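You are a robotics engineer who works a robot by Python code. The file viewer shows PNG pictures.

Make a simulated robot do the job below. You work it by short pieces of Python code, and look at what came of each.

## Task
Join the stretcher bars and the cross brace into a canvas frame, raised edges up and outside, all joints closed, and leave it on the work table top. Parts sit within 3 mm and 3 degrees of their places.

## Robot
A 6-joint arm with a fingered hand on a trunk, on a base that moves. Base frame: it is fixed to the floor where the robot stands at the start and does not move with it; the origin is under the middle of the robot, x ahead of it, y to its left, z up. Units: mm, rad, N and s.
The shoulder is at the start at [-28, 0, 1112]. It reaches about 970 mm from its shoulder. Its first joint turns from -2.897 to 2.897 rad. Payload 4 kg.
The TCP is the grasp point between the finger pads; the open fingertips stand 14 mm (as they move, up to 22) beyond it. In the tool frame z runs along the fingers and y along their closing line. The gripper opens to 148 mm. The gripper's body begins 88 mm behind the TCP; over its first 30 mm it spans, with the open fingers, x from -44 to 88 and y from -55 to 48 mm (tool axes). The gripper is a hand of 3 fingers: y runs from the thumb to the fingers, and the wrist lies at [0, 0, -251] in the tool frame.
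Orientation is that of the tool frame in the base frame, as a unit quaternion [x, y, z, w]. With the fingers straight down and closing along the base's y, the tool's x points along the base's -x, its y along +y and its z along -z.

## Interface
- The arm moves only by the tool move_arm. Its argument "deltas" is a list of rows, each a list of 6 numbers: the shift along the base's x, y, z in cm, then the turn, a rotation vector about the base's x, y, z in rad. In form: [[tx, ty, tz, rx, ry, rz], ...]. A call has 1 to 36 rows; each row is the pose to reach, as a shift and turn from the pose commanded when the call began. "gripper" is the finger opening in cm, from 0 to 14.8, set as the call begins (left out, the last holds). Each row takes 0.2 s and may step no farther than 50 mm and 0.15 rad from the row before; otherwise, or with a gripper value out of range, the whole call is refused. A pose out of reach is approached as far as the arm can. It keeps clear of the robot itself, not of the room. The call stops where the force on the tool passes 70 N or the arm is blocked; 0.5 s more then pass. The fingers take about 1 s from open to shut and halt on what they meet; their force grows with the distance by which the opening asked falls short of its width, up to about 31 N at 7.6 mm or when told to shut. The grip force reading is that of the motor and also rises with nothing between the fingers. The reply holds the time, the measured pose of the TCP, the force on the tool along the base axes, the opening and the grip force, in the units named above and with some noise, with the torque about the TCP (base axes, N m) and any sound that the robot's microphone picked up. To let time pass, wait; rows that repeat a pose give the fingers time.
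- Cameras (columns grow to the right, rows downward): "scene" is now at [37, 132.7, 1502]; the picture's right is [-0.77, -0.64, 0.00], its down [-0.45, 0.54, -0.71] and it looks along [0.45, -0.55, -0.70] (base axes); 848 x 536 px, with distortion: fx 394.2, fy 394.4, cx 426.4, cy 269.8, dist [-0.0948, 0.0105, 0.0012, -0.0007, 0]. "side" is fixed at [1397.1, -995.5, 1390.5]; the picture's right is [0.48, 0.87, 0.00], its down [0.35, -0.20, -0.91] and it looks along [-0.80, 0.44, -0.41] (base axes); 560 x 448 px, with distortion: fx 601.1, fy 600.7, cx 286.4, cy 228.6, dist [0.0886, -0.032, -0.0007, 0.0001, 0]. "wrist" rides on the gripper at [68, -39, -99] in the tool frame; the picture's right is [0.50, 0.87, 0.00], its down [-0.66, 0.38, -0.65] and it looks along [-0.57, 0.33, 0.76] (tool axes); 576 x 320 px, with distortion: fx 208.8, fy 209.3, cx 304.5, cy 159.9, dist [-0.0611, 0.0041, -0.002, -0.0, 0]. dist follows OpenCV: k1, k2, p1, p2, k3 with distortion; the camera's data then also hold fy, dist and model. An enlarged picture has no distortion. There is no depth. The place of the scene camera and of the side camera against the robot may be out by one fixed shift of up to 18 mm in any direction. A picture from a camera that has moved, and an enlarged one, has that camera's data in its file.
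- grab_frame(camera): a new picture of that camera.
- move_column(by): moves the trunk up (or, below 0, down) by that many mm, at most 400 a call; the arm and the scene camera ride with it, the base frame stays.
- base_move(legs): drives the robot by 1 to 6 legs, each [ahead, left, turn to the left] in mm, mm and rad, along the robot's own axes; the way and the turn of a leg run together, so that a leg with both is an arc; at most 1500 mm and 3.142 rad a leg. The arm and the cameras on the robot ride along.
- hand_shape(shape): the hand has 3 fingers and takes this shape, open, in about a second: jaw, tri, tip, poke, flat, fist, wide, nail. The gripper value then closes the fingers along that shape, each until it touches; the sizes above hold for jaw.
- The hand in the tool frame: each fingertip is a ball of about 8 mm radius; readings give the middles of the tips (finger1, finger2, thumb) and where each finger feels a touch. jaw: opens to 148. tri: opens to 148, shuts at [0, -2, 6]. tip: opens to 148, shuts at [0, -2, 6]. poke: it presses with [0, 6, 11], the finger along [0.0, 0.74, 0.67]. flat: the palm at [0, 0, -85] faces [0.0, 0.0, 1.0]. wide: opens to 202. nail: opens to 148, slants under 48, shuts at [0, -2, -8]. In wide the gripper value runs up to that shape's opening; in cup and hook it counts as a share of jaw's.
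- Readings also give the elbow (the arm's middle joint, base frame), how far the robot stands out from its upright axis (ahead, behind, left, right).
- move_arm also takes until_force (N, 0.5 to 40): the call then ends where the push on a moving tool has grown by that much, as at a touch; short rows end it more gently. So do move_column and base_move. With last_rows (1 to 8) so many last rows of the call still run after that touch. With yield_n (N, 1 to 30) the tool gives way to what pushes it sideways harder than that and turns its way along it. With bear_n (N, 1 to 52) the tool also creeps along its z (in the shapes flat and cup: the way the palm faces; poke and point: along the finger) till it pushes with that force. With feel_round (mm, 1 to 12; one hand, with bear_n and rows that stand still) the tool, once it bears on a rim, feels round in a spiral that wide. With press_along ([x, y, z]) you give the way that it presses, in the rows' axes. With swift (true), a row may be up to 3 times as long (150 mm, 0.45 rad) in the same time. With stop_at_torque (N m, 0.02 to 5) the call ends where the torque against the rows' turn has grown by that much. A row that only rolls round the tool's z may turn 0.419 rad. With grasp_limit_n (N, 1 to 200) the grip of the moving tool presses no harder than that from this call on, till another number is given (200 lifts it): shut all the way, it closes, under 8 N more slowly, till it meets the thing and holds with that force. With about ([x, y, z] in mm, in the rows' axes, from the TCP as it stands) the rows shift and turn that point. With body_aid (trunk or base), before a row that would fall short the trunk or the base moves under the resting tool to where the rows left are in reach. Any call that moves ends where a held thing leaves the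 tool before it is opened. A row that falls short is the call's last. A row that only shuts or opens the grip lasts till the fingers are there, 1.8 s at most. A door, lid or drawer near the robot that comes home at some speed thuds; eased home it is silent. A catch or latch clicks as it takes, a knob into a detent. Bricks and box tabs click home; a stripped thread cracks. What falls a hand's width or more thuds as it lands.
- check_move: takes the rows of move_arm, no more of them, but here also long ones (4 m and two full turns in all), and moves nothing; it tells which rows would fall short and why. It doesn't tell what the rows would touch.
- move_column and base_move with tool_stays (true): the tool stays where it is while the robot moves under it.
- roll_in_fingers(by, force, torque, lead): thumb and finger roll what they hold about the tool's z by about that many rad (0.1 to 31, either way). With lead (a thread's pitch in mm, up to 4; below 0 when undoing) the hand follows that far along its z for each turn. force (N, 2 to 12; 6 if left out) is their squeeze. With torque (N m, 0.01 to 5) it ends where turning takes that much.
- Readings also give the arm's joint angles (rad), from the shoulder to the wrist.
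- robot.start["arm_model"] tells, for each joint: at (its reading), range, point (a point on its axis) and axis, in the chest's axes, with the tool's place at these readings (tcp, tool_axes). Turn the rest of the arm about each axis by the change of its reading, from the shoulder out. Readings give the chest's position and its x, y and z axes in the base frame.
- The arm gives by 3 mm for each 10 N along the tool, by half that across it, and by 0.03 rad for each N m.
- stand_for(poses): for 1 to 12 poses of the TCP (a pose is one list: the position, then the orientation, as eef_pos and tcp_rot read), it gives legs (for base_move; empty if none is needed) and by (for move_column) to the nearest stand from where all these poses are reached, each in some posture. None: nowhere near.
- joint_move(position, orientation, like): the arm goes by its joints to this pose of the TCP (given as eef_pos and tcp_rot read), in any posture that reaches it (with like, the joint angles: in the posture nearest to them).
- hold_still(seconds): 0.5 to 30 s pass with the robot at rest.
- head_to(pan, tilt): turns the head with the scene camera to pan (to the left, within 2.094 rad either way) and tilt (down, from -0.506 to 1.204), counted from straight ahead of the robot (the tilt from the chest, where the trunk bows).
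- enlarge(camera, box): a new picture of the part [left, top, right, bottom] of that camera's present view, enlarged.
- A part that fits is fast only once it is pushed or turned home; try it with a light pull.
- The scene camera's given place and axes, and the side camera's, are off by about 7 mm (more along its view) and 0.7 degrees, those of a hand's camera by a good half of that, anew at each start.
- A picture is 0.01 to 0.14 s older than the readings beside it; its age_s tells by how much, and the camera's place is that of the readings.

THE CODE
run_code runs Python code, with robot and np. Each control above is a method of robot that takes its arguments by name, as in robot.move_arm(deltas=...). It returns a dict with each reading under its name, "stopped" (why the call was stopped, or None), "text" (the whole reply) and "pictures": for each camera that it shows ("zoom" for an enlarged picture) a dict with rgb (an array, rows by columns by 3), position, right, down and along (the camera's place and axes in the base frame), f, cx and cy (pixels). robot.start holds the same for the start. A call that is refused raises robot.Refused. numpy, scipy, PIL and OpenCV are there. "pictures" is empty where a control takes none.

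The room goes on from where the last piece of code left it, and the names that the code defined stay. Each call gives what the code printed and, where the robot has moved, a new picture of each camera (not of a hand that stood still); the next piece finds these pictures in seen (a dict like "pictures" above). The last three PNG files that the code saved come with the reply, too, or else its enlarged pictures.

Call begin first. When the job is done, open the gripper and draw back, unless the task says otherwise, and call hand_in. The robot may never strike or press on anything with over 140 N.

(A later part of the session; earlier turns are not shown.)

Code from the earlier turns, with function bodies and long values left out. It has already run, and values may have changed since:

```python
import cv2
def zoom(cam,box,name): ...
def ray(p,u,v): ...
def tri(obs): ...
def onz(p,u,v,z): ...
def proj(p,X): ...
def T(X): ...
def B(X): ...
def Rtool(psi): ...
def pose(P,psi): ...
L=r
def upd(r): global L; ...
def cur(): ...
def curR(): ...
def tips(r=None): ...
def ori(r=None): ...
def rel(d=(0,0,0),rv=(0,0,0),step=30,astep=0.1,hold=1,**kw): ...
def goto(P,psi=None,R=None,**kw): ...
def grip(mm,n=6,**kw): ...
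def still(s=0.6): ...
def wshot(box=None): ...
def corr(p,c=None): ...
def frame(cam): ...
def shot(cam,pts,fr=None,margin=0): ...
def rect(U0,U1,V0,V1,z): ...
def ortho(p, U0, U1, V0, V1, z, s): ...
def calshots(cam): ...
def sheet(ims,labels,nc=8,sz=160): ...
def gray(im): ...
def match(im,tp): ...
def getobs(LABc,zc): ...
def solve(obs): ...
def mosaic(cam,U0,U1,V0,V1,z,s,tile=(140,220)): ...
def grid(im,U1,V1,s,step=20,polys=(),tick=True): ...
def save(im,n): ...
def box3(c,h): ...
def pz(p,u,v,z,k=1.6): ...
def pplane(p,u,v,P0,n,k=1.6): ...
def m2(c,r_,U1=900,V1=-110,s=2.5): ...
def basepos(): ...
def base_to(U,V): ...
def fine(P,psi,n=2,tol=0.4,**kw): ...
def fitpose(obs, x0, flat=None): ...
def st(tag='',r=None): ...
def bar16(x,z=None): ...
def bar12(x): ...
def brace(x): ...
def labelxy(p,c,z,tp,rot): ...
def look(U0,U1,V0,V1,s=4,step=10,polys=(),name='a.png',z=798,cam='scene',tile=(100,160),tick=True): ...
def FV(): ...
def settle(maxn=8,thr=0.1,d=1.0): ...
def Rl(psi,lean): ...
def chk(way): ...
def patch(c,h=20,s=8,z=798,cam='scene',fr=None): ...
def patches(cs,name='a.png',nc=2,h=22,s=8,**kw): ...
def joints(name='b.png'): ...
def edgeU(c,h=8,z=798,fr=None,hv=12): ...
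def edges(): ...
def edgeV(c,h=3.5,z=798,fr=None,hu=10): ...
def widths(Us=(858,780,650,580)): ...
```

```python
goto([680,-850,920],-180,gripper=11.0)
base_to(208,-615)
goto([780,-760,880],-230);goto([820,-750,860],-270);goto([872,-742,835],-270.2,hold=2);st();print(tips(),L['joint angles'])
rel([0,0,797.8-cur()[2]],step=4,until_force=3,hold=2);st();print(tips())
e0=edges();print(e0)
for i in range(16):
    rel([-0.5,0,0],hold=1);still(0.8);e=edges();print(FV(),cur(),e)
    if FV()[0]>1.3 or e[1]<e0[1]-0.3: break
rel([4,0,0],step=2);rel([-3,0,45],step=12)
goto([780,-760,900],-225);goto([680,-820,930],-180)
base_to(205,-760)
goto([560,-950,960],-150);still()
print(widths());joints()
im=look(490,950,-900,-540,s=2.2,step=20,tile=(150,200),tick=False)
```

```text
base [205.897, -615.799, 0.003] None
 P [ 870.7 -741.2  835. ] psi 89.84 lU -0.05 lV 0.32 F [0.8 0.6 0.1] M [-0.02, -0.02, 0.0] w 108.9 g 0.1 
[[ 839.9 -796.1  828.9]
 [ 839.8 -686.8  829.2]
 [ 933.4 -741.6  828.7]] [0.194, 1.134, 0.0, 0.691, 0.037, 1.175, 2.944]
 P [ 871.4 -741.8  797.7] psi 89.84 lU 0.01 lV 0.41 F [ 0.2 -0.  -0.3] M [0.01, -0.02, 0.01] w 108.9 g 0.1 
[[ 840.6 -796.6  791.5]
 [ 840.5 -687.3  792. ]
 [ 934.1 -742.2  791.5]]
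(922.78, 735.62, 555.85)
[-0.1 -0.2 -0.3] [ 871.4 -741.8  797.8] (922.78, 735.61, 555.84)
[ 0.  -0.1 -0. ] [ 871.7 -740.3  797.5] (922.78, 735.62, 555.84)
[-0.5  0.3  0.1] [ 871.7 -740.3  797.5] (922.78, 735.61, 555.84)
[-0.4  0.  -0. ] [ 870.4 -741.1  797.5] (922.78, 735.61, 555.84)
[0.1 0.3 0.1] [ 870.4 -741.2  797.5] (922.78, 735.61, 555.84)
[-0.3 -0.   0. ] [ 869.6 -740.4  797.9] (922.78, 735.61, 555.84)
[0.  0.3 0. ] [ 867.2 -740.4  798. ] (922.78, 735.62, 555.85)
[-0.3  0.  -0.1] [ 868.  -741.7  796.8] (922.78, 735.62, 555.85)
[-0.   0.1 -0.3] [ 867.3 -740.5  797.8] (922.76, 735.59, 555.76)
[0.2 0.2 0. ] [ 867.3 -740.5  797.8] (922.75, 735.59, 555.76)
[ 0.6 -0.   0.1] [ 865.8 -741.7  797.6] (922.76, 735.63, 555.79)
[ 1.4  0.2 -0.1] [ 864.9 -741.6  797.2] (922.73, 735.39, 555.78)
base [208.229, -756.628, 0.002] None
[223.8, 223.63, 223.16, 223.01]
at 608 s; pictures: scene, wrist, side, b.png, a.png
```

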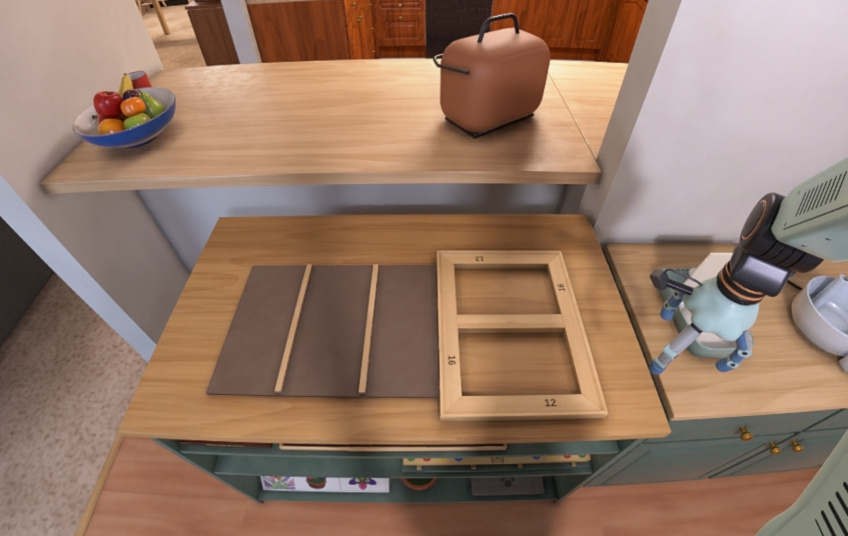

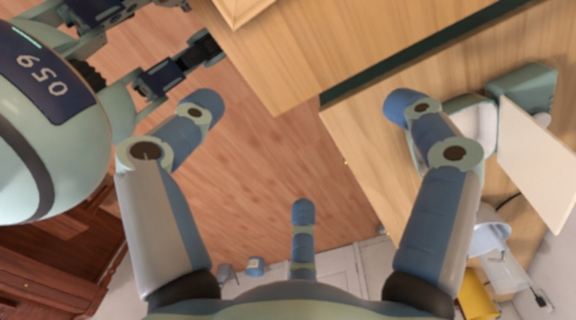

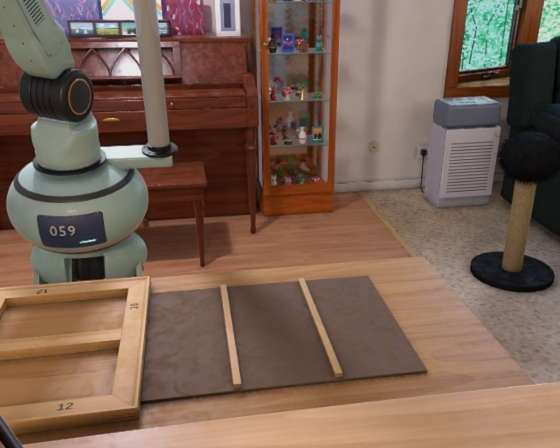

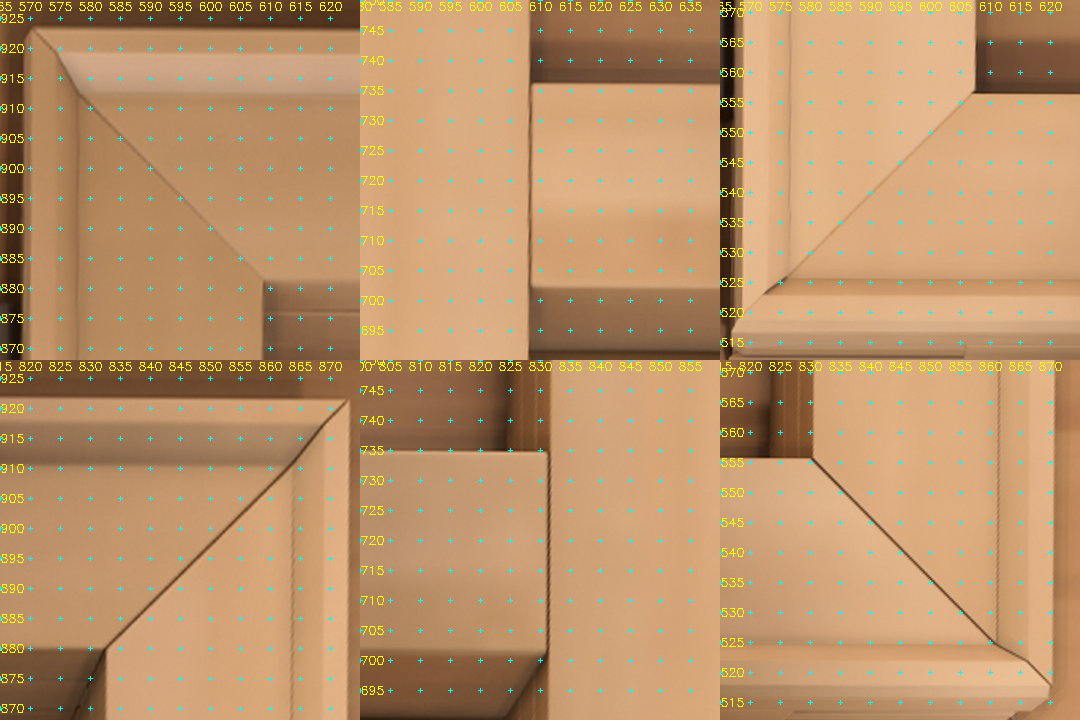

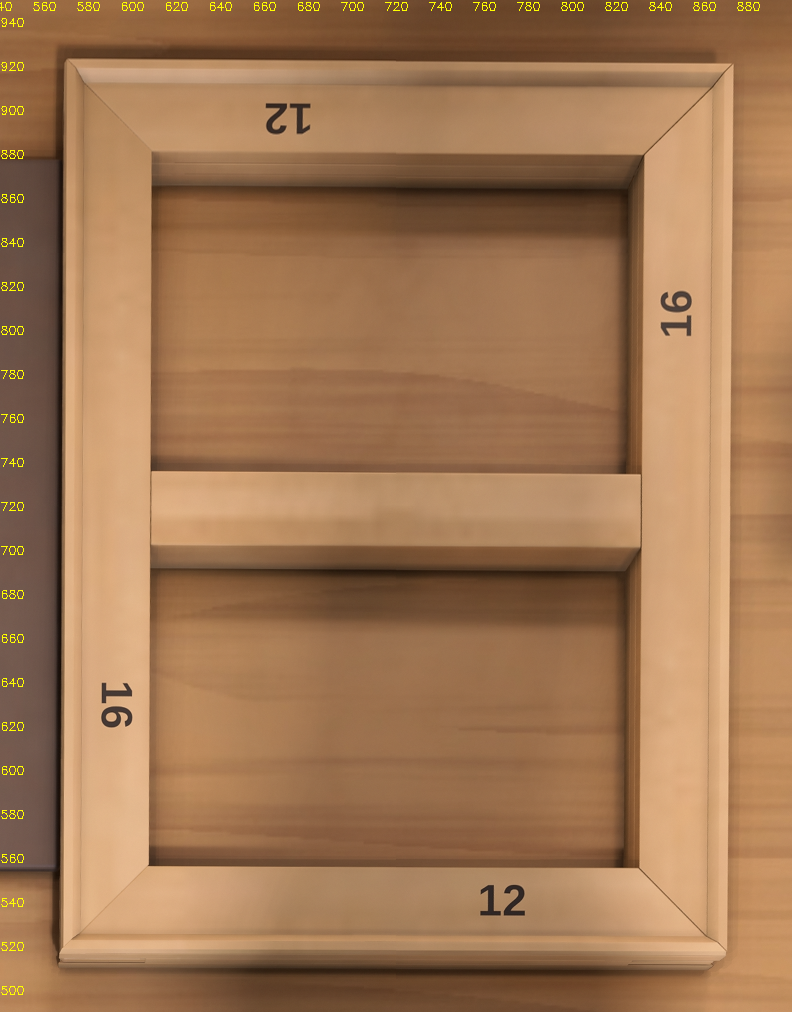

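```python
goto([560,-950,1050],-130,gripper=14.8)
upd(robot.base_move(legs=[[-150,0,0]]));still(2.0);st()
save(cv2.resize(shot('side',box3([720,-660,790],[215,130,15]))['rgb'],None,fx=1.8,fy=1.8,interpolation=cv2.INTER_CUBIC),'a.png')
save(shot('scene',box3([720,-720,790],[215,170,15]))['rgb'],'b.png')
print(widths())
```

```text
P [ 409.6 -948.5 1051.9] psi -129.97 lU -0.12 lV -0.22 F [0.  0.  0.1] M [-0.01, -0.01, 0.02] w 148.0 g 0.0 
[223.9, 223.75, 223.28, 223.12]
at 613 s; pictures: scene, wrist, side, a.png, b.png
```

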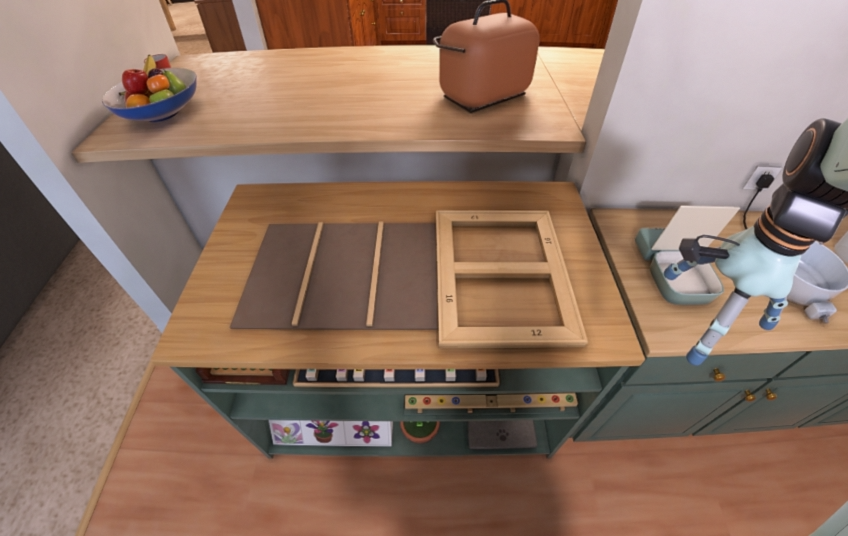

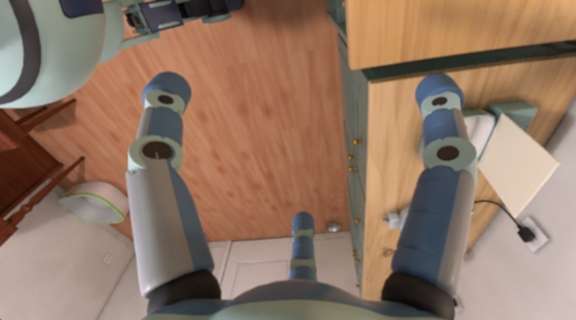

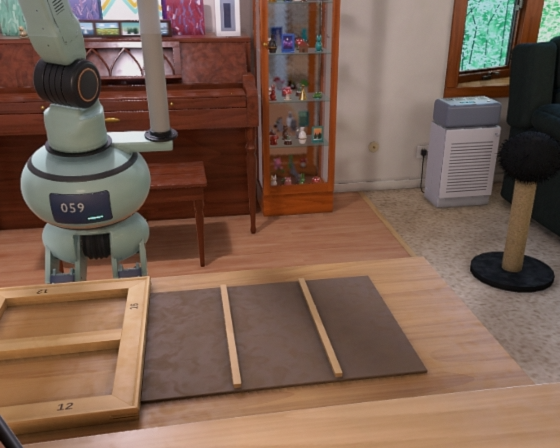

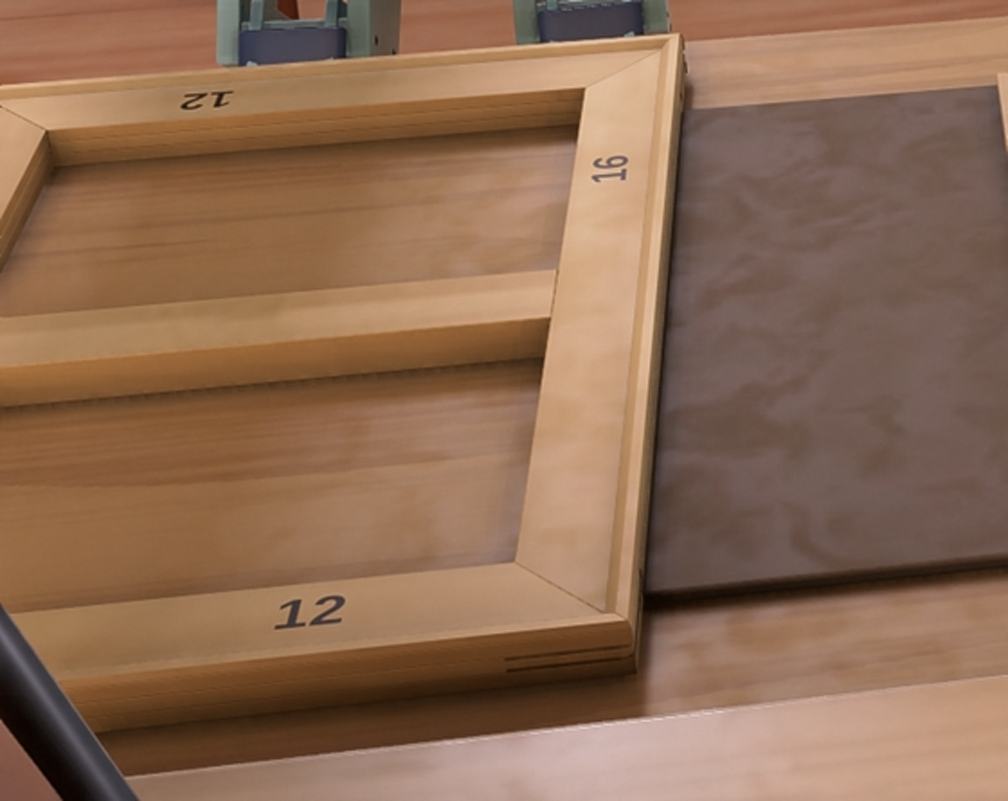

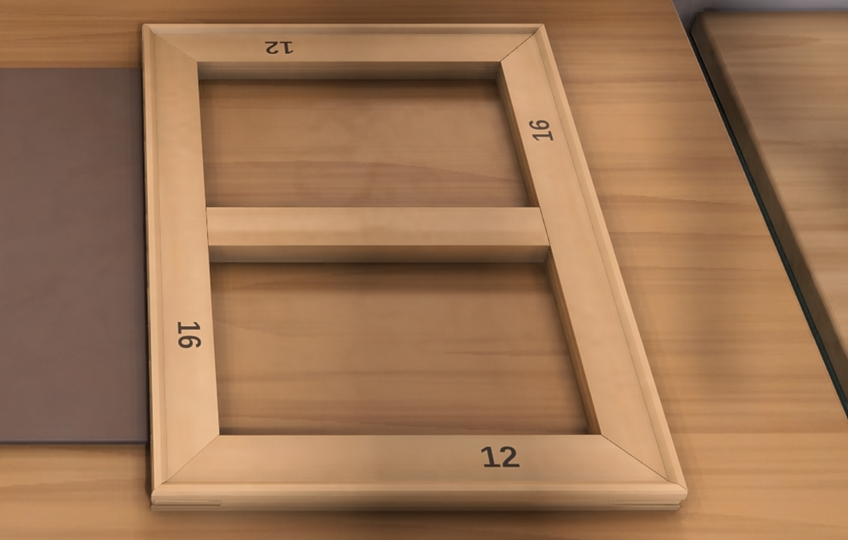

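Request:
hand_in()

```text
Handed in.
```

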